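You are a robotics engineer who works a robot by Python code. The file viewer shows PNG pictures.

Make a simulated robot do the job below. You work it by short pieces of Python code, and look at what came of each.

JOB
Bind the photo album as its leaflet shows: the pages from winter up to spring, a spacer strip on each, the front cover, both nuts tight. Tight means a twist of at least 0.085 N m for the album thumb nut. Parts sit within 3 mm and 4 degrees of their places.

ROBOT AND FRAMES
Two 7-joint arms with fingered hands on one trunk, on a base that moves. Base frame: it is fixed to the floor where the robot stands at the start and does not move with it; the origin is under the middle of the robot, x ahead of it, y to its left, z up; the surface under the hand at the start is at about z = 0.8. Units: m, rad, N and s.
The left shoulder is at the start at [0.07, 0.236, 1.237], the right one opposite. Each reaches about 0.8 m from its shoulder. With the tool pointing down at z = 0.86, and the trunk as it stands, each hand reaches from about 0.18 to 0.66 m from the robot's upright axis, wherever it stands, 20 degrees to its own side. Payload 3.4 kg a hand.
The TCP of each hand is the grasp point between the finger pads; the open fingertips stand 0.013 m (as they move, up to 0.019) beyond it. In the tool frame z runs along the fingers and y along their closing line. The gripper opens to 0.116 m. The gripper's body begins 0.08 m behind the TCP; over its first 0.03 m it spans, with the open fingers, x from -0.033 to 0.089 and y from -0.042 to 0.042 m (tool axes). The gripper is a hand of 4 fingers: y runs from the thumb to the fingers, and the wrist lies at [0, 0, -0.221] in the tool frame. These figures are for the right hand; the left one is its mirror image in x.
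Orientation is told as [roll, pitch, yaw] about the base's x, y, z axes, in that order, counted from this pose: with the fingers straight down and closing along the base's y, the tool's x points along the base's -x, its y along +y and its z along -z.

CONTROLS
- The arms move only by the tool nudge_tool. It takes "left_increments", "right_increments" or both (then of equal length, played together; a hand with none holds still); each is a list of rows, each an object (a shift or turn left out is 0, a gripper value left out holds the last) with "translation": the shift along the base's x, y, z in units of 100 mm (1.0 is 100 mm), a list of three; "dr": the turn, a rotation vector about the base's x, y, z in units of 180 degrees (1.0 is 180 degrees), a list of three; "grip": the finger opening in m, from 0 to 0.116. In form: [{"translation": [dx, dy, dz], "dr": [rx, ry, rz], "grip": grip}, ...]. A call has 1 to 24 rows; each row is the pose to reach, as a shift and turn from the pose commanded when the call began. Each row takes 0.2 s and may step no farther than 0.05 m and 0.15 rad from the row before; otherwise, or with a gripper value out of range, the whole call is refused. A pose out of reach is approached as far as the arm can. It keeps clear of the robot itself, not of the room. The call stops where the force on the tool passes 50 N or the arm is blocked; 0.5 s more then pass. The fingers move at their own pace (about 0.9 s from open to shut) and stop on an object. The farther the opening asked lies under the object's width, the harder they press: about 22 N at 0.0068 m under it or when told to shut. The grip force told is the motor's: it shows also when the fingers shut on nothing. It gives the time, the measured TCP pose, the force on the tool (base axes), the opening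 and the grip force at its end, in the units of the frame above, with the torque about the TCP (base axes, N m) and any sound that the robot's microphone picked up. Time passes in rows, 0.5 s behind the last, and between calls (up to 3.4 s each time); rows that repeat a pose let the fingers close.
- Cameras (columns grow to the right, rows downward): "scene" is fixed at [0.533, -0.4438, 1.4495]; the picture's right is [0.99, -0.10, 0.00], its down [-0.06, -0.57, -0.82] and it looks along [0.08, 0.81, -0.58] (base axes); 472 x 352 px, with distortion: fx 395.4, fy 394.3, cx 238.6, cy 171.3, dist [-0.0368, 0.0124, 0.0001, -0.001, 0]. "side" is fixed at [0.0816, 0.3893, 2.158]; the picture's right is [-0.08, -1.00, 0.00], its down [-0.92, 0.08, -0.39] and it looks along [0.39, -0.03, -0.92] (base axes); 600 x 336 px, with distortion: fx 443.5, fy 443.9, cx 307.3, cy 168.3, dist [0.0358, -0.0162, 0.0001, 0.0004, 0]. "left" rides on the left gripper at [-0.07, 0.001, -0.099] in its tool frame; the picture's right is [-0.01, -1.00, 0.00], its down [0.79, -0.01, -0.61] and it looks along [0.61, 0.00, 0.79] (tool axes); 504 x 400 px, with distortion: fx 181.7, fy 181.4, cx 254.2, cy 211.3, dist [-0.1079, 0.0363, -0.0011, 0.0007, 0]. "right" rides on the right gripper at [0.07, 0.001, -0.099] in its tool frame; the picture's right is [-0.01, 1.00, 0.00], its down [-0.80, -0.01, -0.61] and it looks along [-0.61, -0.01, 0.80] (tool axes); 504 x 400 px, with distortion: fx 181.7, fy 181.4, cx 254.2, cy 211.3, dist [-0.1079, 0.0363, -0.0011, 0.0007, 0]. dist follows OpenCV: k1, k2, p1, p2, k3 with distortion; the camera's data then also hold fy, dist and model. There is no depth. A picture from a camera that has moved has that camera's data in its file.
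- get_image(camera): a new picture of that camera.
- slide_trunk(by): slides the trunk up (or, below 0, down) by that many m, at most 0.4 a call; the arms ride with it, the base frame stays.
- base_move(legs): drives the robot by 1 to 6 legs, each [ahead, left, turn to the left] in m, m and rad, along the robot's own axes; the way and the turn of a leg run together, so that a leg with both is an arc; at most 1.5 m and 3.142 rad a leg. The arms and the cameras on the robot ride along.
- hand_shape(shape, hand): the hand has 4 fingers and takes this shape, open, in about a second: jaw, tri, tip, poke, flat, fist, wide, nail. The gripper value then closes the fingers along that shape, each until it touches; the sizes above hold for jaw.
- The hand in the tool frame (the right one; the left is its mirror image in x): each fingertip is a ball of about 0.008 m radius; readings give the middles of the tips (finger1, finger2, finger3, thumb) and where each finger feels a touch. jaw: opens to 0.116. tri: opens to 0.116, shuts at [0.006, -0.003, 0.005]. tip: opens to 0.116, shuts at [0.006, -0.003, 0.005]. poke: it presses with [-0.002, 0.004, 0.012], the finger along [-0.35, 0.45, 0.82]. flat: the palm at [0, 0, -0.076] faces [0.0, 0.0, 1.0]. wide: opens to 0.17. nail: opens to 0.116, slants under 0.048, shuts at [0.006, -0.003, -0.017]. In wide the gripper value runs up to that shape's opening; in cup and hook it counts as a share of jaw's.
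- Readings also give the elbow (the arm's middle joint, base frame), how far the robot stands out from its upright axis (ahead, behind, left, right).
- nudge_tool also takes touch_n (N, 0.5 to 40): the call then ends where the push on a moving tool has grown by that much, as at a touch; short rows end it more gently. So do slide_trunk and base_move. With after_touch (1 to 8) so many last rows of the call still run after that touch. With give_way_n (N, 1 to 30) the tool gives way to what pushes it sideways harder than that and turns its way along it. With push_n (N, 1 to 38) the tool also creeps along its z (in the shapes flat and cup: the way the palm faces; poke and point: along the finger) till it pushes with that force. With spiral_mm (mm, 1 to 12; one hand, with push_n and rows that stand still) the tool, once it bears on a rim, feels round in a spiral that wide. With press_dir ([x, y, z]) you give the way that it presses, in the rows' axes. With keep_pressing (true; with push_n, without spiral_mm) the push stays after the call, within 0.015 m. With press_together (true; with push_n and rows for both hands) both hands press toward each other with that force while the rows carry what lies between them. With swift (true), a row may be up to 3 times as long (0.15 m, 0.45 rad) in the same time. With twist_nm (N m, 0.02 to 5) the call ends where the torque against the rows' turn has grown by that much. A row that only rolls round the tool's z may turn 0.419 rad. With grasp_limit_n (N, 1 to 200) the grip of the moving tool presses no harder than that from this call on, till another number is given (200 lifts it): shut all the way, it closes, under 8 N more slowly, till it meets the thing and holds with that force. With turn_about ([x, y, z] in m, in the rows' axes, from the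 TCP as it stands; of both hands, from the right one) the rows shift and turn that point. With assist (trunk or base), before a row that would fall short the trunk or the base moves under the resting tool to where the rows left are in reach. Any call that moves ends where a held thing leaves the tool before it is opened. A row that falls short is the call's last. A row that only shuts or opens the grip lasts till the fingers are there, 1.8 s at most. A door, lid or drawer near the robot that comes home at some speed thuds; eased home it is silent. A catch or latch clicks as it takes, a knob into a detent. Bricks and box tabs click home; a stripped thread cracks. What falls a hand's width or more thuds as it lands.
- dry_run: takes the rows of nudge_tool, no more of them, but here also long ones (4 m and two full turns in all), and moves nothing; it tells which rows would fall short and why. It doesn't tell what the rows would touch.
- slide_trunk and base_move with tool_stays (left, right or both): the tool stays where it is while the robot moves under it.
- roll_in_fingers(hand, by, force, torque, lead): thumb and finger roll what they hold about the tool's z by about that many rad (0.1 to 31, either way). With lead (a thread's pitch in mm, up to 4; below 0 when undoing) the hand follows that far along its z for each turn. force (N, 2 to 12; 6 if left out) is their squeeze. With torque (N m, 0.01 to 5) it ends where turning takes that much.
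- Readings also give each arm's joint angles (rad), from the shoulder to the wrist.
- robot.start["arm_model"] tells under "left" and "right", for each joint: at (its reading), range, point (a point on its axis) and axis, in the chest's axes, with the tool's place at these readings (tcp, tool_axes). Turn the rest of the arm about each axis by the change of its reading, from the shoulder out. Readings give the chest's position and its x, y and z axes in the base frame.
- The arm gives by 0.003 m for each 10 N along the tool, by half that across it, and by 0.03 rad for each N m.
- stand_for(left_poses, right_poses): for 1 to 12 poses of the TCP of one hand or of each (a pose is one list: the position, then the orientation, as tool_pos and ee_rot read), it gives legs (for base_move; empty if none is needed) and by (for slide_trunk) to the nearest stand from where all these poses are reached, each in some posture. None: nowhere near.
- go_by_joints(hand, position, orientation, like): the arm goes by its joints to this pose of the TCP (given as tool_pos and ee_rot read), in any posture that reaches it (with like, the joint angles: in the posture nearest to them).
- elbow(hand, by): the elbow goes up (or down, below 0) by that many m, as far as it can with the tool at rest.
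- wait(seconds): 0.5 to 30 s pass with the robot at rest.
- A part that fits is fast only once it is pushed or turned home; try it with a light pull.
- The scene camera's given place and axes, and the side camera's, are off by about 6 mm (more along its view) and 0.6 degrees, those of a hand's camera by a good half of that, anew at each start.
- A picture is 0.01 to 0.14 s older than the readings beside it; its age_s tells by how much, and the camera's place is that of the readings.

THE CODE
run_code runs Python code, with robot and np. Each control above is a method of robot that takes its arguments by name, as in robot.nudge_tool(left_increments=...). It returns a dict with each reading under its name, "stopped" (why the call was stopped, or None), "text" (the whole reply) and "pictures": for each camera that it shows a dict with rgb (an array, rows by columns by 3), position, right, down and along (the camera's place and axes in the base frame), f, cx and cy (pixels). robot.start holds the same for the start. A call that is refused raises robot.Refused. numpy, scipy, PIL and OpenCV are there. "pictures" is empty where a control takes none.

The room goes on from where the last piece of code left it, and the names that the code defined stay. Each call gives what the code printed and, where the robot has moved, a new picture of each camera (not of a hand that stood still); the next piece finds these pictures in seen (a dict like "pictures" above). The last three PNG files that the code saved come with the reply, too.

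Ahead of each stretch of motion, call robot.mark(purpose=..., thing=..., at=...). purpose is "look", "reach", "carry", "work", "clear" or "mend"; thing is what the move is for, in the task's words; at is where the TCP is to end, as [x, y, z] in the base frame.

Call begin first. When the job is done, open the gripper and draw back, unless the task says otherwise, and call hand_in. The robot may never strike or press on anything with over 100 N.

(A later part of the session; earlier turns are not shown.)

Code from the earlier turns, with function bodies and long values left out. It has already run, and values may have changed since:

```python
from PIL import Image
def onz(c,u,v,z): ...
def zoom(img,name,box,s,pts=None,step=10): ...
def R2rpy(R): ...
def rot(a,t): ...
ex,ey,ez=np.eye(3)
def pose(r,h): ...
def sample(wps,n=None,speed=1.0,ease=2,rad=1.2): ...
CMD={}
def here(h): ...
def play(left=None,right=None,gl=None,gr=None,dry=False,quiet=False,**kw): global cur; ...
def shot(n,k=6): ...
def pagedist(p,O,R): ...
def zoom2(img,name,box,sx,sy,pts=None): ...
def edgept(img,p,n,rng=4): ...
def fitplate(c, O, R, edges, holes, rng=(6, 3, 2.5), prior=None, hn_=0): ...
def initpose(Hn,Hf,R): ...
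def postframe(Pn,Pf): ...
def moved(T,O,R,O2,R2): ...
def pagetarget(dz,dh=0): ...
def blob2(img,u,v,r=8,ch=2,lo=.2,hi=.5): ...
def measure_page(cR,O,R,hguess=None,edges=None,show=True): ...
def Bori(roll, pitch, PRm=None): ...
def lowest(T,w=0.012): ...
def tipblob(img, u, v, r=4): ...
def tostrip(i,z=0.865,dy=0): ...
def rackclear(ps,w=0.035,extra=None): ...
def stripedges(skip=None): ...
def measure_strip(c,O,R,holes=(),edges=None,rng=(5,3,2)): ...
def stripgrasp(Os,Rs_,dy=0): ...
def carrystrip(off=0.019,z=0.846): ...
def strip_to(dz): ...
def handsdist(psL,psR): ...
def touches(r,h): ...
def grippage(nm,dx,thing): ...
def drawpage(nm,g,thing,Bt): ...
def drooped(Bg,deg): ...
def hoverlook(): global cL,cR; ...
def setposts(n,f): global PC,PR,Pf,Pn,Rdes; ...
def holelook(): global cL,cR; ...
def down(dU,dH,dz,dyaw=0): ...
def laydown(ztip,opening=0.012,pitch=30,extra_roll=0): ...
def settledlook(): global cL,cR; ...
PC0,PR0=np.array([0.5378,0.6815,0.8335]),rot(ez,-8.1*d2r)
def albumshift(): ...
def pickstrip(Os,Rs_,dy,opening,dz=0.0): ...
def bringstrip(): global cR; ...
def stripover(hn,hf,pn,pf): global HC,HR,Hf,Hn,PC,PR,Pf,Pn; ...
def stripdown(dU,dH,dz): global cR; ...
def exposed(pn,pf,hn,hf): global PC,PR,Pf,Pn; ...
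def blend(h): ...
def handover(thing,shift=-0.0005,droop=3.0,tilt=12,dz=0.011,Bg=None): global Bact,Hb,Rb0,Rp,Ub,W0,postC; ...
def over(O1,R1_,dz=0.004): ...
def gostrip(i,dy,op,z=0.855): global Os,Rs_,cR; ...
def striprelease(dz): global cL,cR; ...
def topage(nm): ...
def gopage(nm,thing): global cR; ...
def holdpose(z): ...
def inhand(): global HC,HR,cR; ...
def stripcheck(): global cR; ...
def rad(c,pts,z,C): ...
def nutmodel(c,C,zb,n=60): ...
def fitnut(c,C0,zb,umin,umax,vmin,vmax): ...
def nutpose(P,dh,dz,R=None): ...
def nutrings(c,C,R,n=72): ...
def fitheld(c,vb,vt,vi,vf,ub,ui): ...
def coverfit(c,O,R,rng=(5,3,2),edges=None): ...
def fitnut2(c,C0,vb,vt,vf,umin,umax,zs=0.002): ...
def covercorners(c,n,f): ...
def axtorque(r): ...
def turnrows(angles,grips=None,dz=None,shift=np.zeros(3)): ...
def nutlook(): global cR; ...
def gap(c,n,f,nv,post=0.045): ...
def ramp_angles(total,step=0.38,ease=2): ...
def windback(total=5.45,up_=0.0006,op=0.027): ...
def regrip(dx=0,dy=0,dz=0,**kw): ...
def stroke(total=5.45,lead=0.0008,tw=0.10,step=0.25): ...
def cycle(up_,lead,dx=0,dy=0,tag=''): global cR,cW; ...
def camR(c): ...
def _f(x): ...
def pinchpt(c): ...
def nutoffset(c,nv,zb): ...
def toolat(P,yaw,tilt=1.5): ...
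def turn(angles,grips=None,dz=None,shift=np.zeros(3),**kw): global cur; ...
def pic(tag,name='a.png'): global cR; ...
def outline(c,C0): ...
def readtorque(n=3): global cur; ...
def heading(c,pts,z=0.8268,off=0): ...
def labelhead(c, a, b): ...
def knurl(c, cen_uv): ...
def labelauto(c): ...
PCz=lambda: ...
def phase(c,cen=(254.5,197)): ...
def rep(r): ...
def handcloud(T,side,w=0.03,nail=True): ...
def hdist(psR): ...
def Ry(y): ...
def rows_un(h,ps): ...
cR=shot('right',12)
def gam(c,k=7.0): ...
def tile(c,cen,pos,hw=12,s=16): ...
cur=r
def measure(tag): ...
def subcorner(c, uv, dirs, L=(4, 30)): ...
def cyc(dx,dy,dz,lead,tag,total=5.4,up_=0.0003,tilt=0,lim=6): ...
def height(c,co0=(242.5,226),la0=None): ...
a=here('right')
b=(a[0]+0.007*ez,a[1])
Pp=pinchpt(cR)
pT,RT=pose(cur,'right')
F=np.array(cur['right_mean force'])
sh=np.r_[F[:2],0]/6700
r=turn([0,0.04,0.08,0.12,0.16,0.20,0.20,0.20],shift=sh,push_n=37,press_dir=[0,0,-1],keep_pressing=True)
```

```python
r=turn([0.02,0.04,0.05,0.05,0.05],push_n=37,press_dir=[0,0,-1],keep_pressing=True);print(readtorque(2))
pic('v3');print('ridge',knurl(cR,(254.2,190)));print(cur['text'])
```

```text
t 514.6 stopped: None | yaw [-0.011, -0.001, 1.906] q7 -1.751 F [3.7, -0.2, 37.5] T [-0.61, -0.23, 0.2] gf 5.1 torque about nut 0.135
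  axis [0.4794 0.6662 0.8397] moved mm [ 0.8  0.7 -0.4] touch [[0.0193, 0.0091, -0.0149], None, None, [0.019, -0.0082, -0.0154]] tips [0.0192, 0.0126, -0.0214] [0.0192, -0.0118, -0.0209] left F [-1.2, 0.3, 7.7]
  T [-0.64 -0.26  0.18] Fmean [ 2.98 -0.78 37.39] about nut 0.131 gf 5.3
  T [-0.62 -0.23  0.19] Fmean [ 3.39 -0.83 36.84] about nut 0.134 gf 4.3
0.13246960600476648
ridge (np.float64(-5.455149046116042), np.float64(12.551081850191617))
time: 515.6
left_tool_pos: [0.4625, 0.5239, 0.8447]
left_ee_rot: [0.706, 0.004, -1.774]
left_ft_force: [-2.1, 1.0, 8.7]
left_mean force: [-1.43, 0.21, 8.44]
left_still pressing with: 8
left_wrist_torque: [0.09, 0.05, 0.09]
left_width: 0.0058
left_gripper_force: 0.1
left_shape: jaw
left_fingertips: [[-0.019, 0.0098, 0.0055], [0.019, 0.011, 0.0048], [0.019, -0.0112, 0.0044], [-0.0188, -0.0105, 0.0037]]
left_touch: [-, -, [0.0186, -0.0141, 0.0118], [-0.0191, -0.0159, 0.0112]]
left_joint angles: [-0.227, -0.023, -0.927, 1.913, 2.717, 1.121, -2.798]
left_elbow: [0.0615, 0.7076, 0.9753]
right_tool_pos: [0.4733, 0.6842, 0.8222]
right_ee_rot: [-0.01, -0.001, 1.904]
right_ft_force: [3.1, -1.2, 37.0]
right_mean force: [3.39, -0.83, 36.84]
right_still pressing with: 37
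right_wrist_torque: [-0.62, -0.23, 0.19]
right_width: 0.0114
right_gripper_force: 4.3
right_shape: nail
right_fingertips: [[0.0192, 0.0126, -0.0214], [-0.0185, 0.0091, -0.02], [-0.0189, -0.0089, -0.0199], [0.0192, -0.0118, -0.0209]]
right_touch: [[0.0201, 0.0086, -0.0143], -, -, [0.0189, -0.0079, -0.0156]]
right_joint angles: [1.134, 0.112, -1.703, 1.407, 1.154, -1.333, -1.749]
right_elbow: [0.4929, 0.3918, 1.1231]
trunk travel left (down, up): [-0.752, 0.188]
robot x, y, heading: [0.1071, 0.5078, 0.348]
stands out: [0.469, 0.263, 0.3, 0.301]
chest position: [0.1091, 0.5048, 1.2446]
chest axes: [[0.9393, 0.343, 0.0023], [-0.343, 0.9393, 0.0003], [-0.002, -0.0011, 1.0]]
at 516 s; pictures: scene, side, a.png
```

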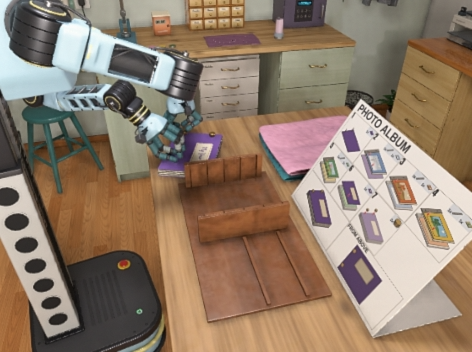

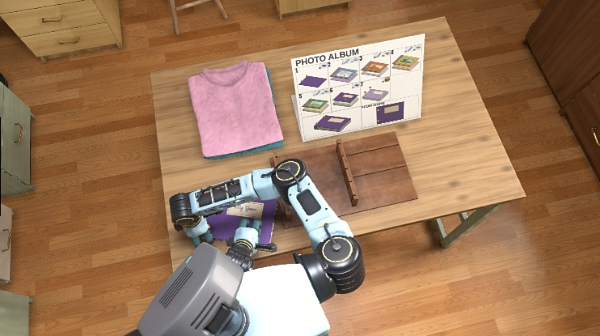

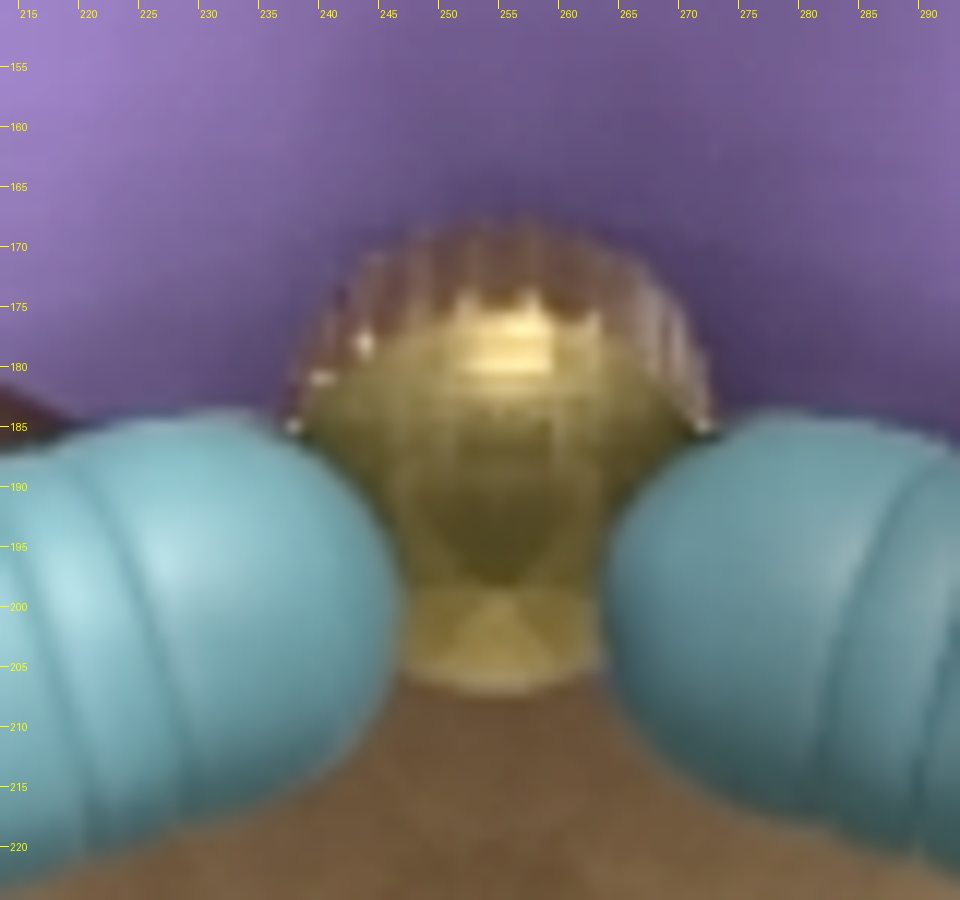

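```python
CMD.pop('right',None);CMD.pop('left',None)
a=pose(cur,'right');OFFZ=0.019   # the commanded pose lies this far under the measured one (push)
def upz(T,z): return (T[0]+z*ez,T[1])
endR=(np.array([0.53,0.27,1.0]),Ry(0.35))
wps=[upz(a,0.008),(a[0]+np.array([0.002,0,0.05]),Ry(1.88),0.5),(np.array([0.55,0.66,0.925]),Ry(1.5)),(np.array([0.60,0.53,0.96]),Ry(1.0)),endR]
body=sample(wps,ease=2);print(len(body))
realR=[a,a,upz(a,0.008)]+body
psR=[upz(a,0.009),upz(a,0.018)]+[upz(T,OFFZ) for T in realR[2:]]
aL=pose(cur,'left');endL=(np.array([0.41,0.62,0.98]),aL[1])
bl=sample([aL,(aL[0]+np.array([-0.004,0.001,0.05]),aL[1],0.6),endL],ease=2,speed=0.8);print(len(bl))
n=len(psR);k0=min(24,n+1)-len(bl);psL=[aL]*k0+bl
def hdist2(psL,psR):
    out=[]
    for i in range(max(len(psL),len(psR))):
        A_,ra=handcloud(psL[min(i,len(psL)-1)],'left',nail=False);B_,rb=handcloud(psR[min(i,len(psR)-1)],'right');out.append((np.linalg.norm(A_[:,None]-B_[None],axis=2)-ra[:,None]-rb[None]).min())
    return np.array(out)
print(n,len(psL),k0,hdist2(psL,realR).round(3))
for T in realR: print(T[0].round(3),round(R2rpy(T[1])[2],2))
gr=[None]*3+[0.03]*6+[0.07];gl=[None]*(k0+2)+[0.07]
ok=play(left=psL,right=psR,gl=gl,gr=gr,dry=True)
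```

```text
15
7
18 19 12 [0.051 0.051 0.053 0.051 0.044 0.054 0.07  0.08  0.078 0.081 0.089 0.099
 0.096 0.096 0.124 0.176 0.219 0.248 0.257]
[0.473 0.684 0.822] 1.9
[0.473 0.684 0.822] 1.9
[0.473 0.684 0.83 ] 1.9
[0.474 0.684 0.845] 1.9
[0.481 0.682 0.874] 1.85
[0.508 0.674 0.896] 1.71
[0.534 0.662 0.914] 1.57
[0.555 0.64  0.928] 1.44
[0.57  0.608 0.939] 1.3
[0.584 0.572 0.949] 1.16
[0.592 0.532 0.958] 1.02
[0.588 0.488 0.966] 0.9
[0.577 0.444 0.973] 0.79
[0.565 0.401 0.98 ] 0.68
[0.553 0.357 0.987] 0.57
[0.542 0.314 0.993] 0.46
[0.534 0.285 0.998] 0.39
[0.53 0.27 1.  ] 0.35
19 rows: left hand would fall short: row 17, 18, 19 (row 17: the arm would meet the robot's body; short by 0.018 m and 0.0 rad; the last pose is in reach with the trunk moved by 0.05 m; with assist the robot looks for a place from which the rows are in reach)
left fingertips at the last pose, as now bent (base frame): [[0.42, 0.601, 0.978], [0.428, 0.638, 0.98], [0.412, 0.641, 0.965], [0.404, 0.604, 0.966]]
right fingertips at the last pose, as now bent (base frame): [[0.507, 0.274, 1.025], [0.544, 0.283, 1.025], [0.55, 0.266, 1.024], [0.515, 0.251, 1.025]]
at 516 s; pictures: scene, side
```

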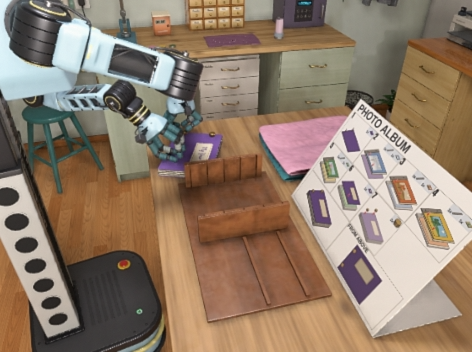

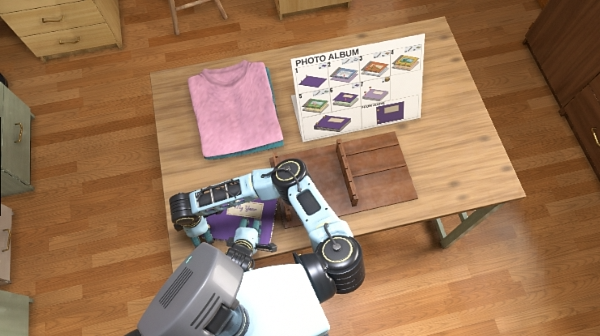

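```python
for e_,R_ in (([0.44,0.78,0.97],aL[1]),([0.44,0.80,0.97],rot(ez,0.3)@aL[1]),([0.48,0.78,0.97],rot(ez,0.3)@aL[1])):
    endL=(np.array(e_),R_)
    bl=sample([aL,(aL[0]+np.array([0.0,0.004,0.075]),aL[1],0.8),endL],ease=2,speed=0.9)
    k0=11;psL=[aL]*k0+bl;gl=[None]*(k0+2)+[0.07];print(len(psL),hdist2(psL,realR).min().round(3))
    if len(psL)<=24 and play(left=psL,right=psR,gl=gl,gr=gr,dry=True): ok=True;break
for T in bl: print(T[0].round(3))
```

```text
21 0.044
21 rows: left hand would fall short: row 16, 17, 18, 19, 20, 21 (row 16: joint 5, 7 at its end (1 is at the shoulder); short by 0.028 m and 0.0 rad; another posture of the arm reaches the last pose; with assist the robot looks for a place from which the rows are in reach)
left fingertips at the last pose, as now bent (base frame): [[0.45, 0.761, 0.968], [0.458, 0.798, 0.97], [0.442, 0.801, 0.955], [0.434, 0.764, 0.956]]
right fingertips at the last pose, as now bent (base frame): [[0.507, 0.274, 1.025], [0.544, 0.283, 1.025], [0.55, 0.266, 1.024], [0.515, 0.251, 1.025]]
22 0.044
22 rows: left hand would fall short: row 18, 19, 20, 21, 22 (row 18: joint 5, 7 at its end (1 is at the shoulder); short by 0.032 m and 0.017 rad; another posture of the arm reaches the last pose; with assist the robot looks for a place from which the rows are in reach)
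left fingertips at the last pose, as now bent (base frame): [[0.456, 0.784, 0.968], [0.452, 0.822, 0.97], [0.436, 0.82, 0.955], [0.439, 0.782, 0.956]]
right fingertips at the last pose, as now bent (base frame): [[0.507, 0.274, 1.025], [0.544, 0.283, 1.025], [0.55, 0.266, 1.024], [0.515, 0.251, 1.025]]
21 0.044
21 rows: left hand would fall short: row 17, 18, 19, 20, 21 (row 17: joint 5, 7 at its end (1 is at the shoulder); short by 0.012 m and 0.0 rad; another posture of the arm reaches the last pose; with assist the robot looks for a place from which the rows are in reach)
left fingertips at the last pose, as now bent (base frame): [[0.496, 0.764, 0.968], [0.492, 0.802, 0.97], [0.476, 0.8, 0.955], [0.479, 0.762, 0.956]]
right fingertips at the last pose, as now bent (base frame): [[0.507, 0.274, 1.025], [0.544, 0.283, 1.025], [0.55, 0.266, 1.024], [0.515, 0.251, 1.025]]
[0.462 0.525 0.858]
[0.463 0.526 0.885]
[0.464 0.545 0.919]
[0.466 0.583 0.931]
[0.469 0.622 0.939]
[0.472 0.662 0.946]
[0.475 0.701 0.954]
[0.477 0.741 0.962]
[0.479 0.767 0.967]
[0.48 0.78 0.97]
at 516 s; pictures: scene, side
```

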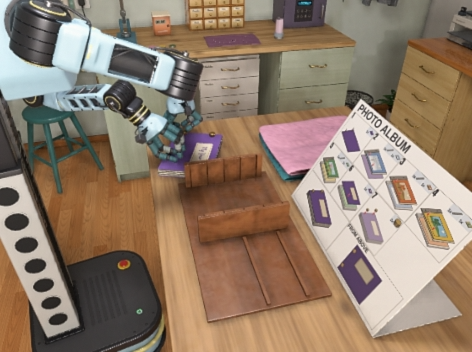

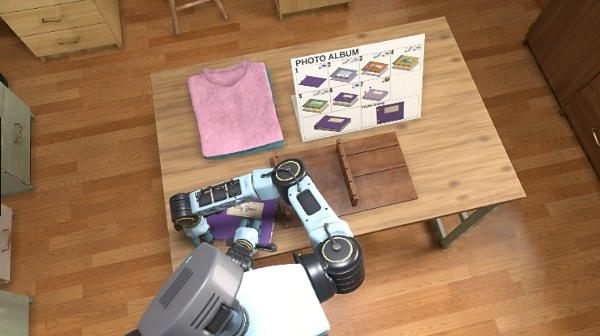

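```python
ok=False
for e_,R_ in (([0.47,0.58,0.99],aL[1]),([0.46,0.66,0.99],rot(ez,0.45)@aL[1]),([0.47,0.62,0.99],rot(ez,0.3)@aL[1]),([0.48,0.54,0.98],aL[1])):
    endL=(np.array(e_),R_)
    bl=sample([aL,(aL[0]+np.array([0.0,0.004,0.075]),aL[1],0.8),endL],ease=2,speed=0.8)
    k0=12;psL=[aL]*k0+bl;gl=[None]*(k0+2)+[0.07];print(e_,len(psL),hdist2(psL,realR).min().round(3))
    if len(psL)<=24 and play(left=psL,right=psR,gl=gl,gr=gr,dry=True): ok=True;break
print(ok)
```

```text
[0.47, 0.58, 0.99] 19 0.044
19 rows: every row is in reach
True
at 516 s; pictures: scene, side
```

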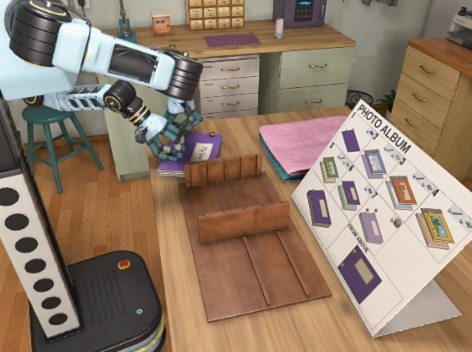

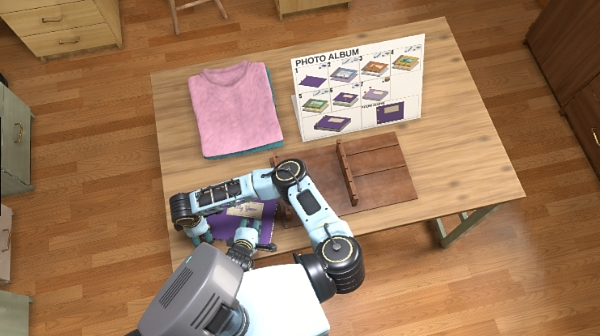

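```python
robot.mark(purpose='clear',thing='photo album',at=endR[0].tolist())
r=play(left=psL,right=psR,gl=gl,gr=gr);CMD.clear()
cS=shot('scene',10);cD=shot('side',10);cL=shot('left',10);cR=shot('right',10)
zoom(cS['rgb'],'a.png',(140,115,240,195),10,step=10)
Image.fromarray(cL['rgb']).resize((1008,800),Image.BICUBIC).save('b.png')
zoom(cD['rgb'],'c.png',(185,175,305,260),8,step=10)
```

```text
err left [ 2.5  0.9 -3.5] [-0.0005  0.0073  0.    ]
  err right [ -0.6  -1.2 -15.1] [ 0.0154 -0.0072 -0.0079]
t 520.7 stopped: None
  left [0.4725, 0.5809, 0.9865] [0.699, 0.002, -1.774] F [-0.6, 0.3, -0.6] T [-0.02, -0.02, 0.05] w 0.0698 gf 0.0 q [-0.094, -0.087, -0.846, 2.306, 2.857, 1.606, -3.012]
  right [0.5294, 0.2688, 1.0039] [0.012, -0.012, 0.342] F [-0.4, -0.1, -0.1] T [0.01, 0.02, 0.02] w 0.0698 gf 0.1 q [1.196, 1.796, -1.306, 2.367, 1.557, -1.428, -0.981]
  | left joints allow a turn about the tool's z of: [0.0, 0.0]
  | right joints allow a turn about the tool's z of: [3.84, -1.92]
at 521 s; pictures: scene, right, left, side, a.png, b.png, c.png
```

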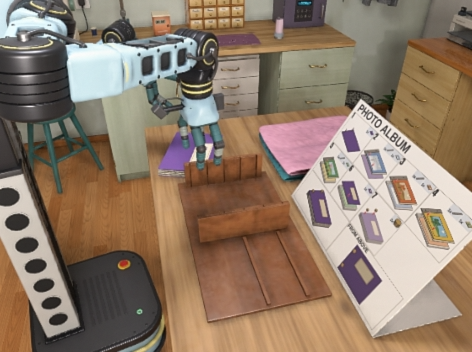

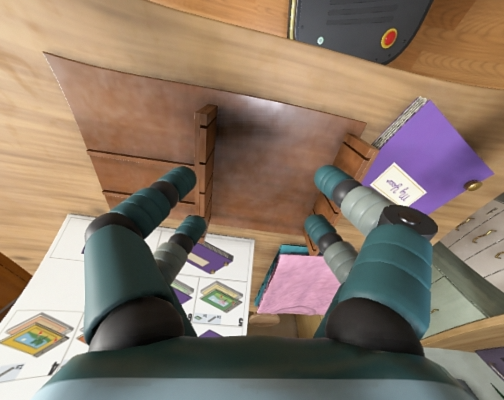

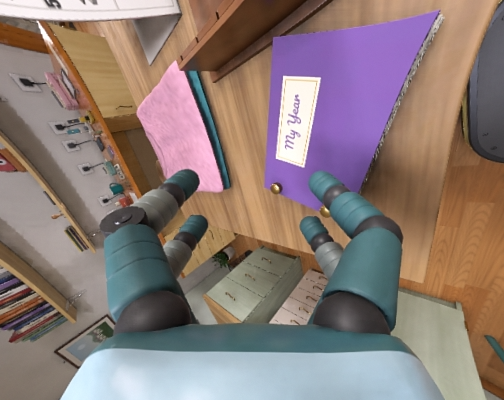

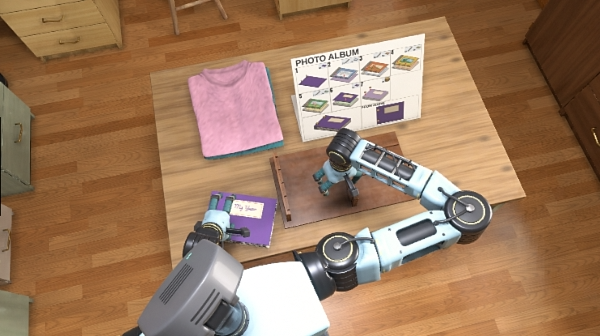

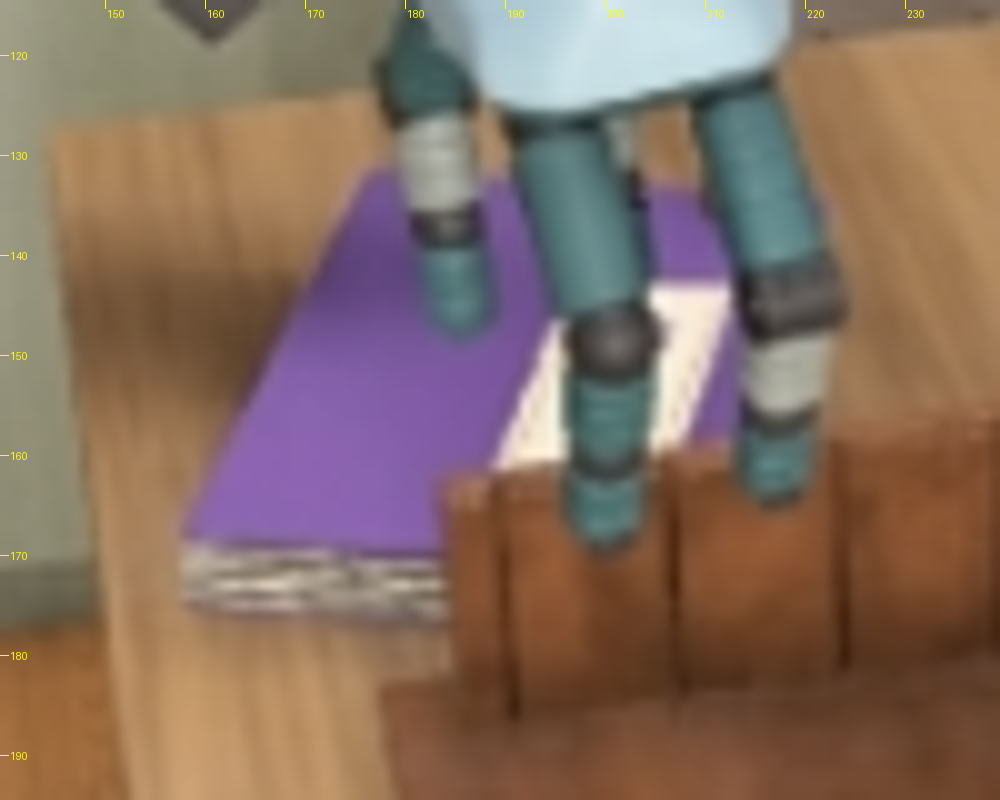

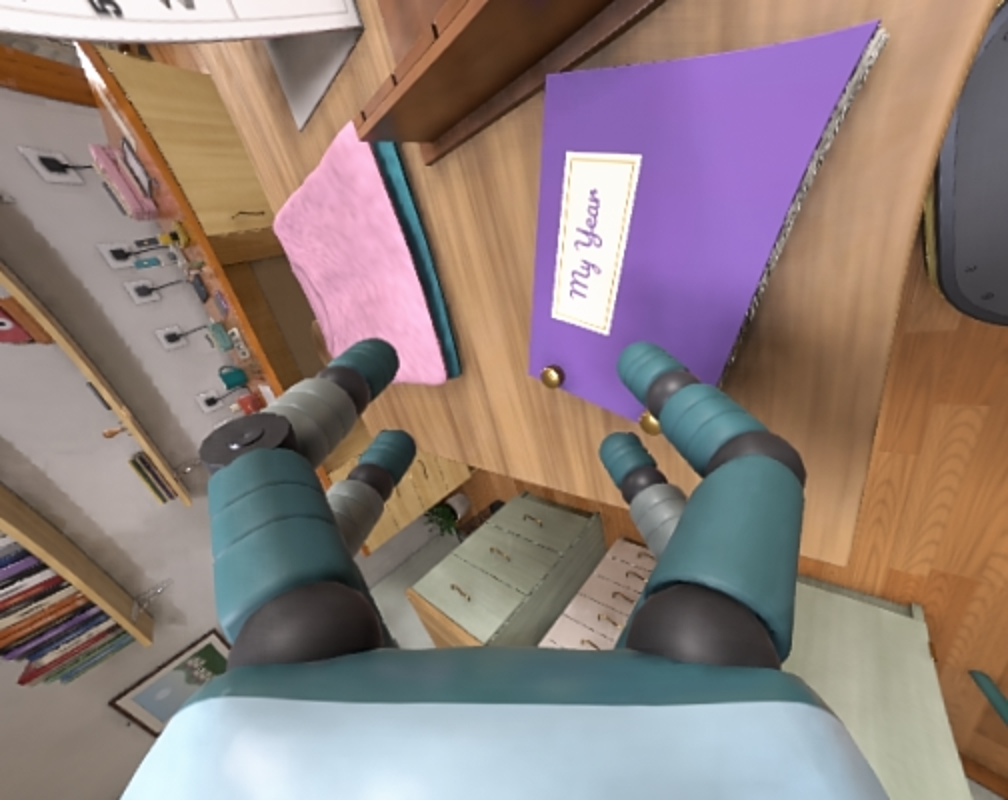

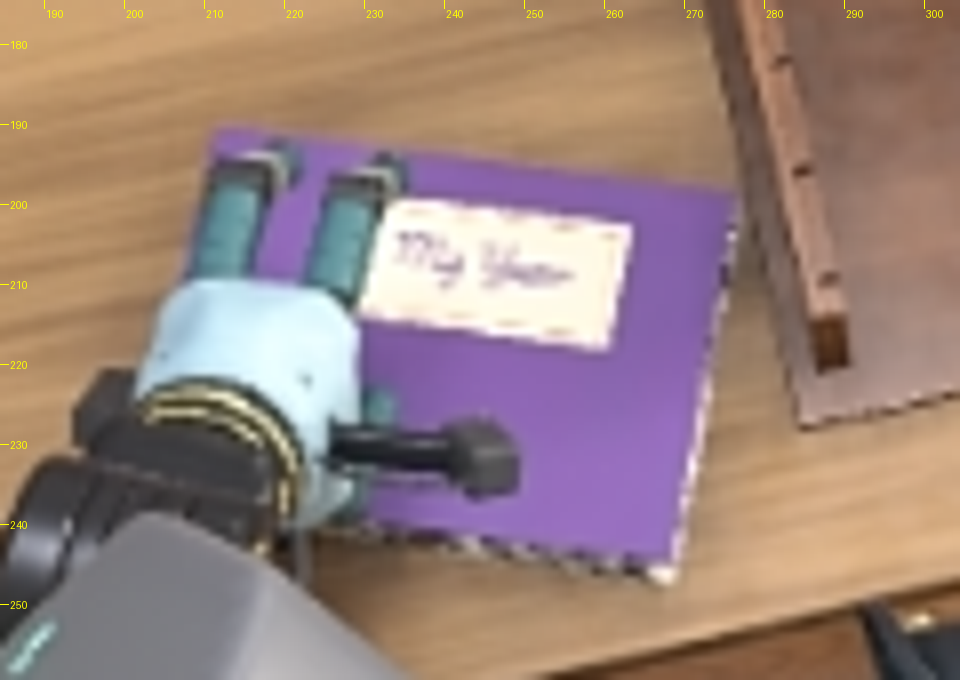

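```python
s0=robot.start['pictures']['side']['rgb'];zoom(s0,'a.png',(185,165,305,260),8,step=10)
d_=np.abs(s0.astype(float)-cD['rgb'].astype(float)).max(2);Image.fromarray(np.clip(d_*4,0,255).astype(np.uint8)).resize((1200,672)).save('b.png')
zoom(robot.start['pictures']['scene']['rgb'],'c.png',(285,90,472,345),4,step=20)
cs_=[onz(cD,*p,0.8268) for p in ((211.3,190.5),(276.5,198.3),(268.3,245.8))]
print(np.round(cs_,4));cen=(cs_[0]+cs_[2])/2;print('centre now',cen.round(4),'heading',np.degrees(np.arctan2(*(cs_[1]-cs_[2])[[1,0]])))
print('centre at start',(PC0-0.088*PR0[:,1]).round(4),np.degrees(np.arctan2(PR0[1,0],PR0[0,0])));albumshift()
```

```text
[[0.5978 0.6515 0.8268]
 [0.5546 0.446  0.8268]
 [0.4051 0.4789 0.8268]]
centre now [0.5014 0.5652 0.8268] heading -12.41920650112217
centre at start [0.5254 0.5944 0.8335] -8.1
album centre shift mm [-22.  -25.7] turn -4.1
at 521 s; pictures: a.png, b.png, c.png
```

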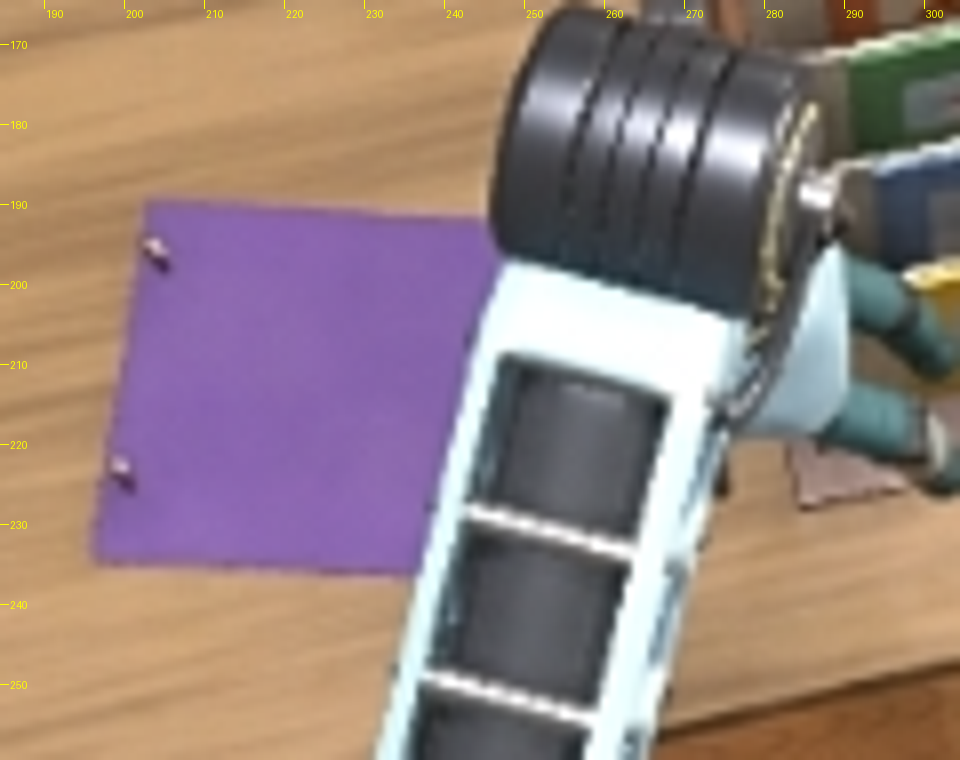

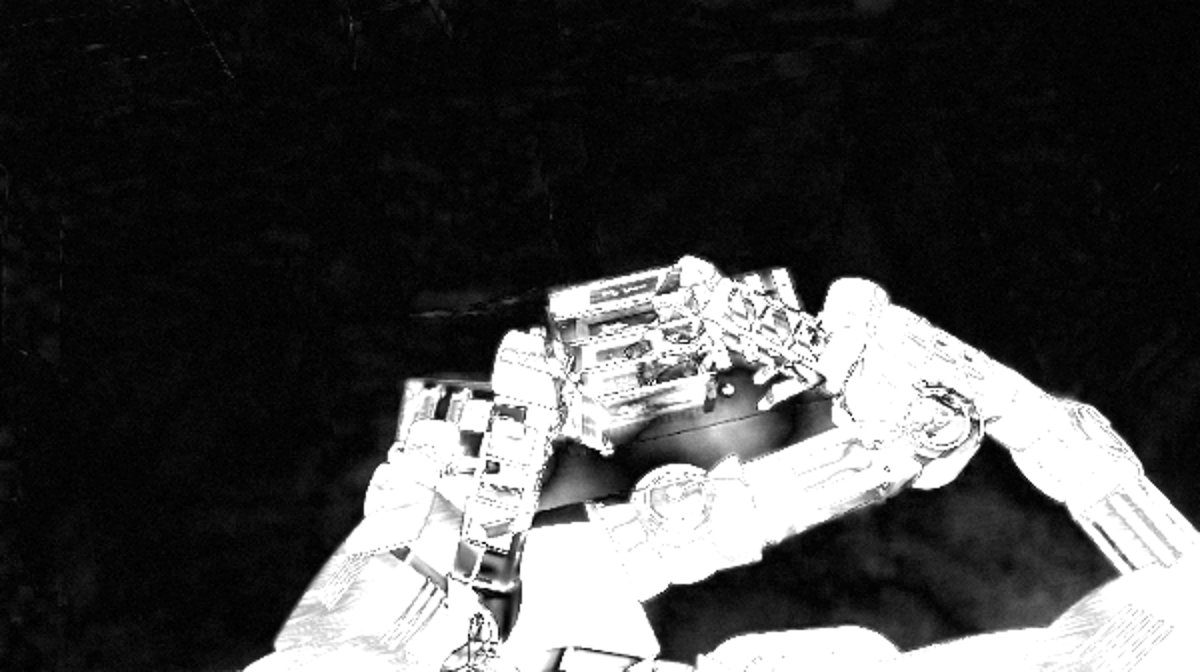

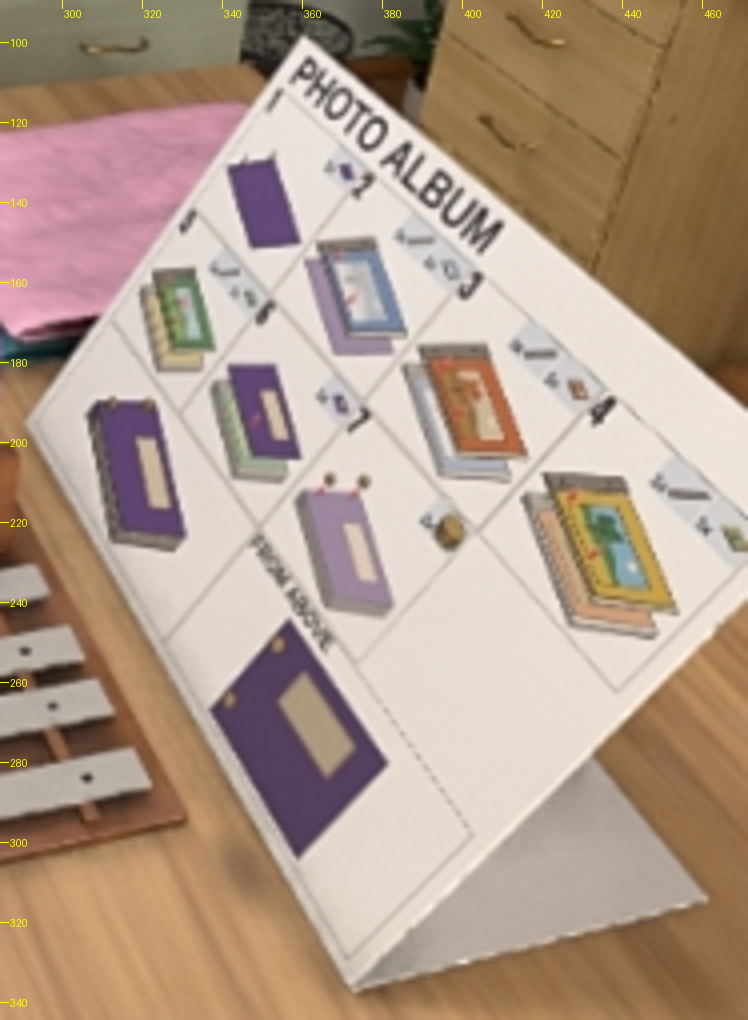

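Request:
hand_in()

```text
Handed in.
```

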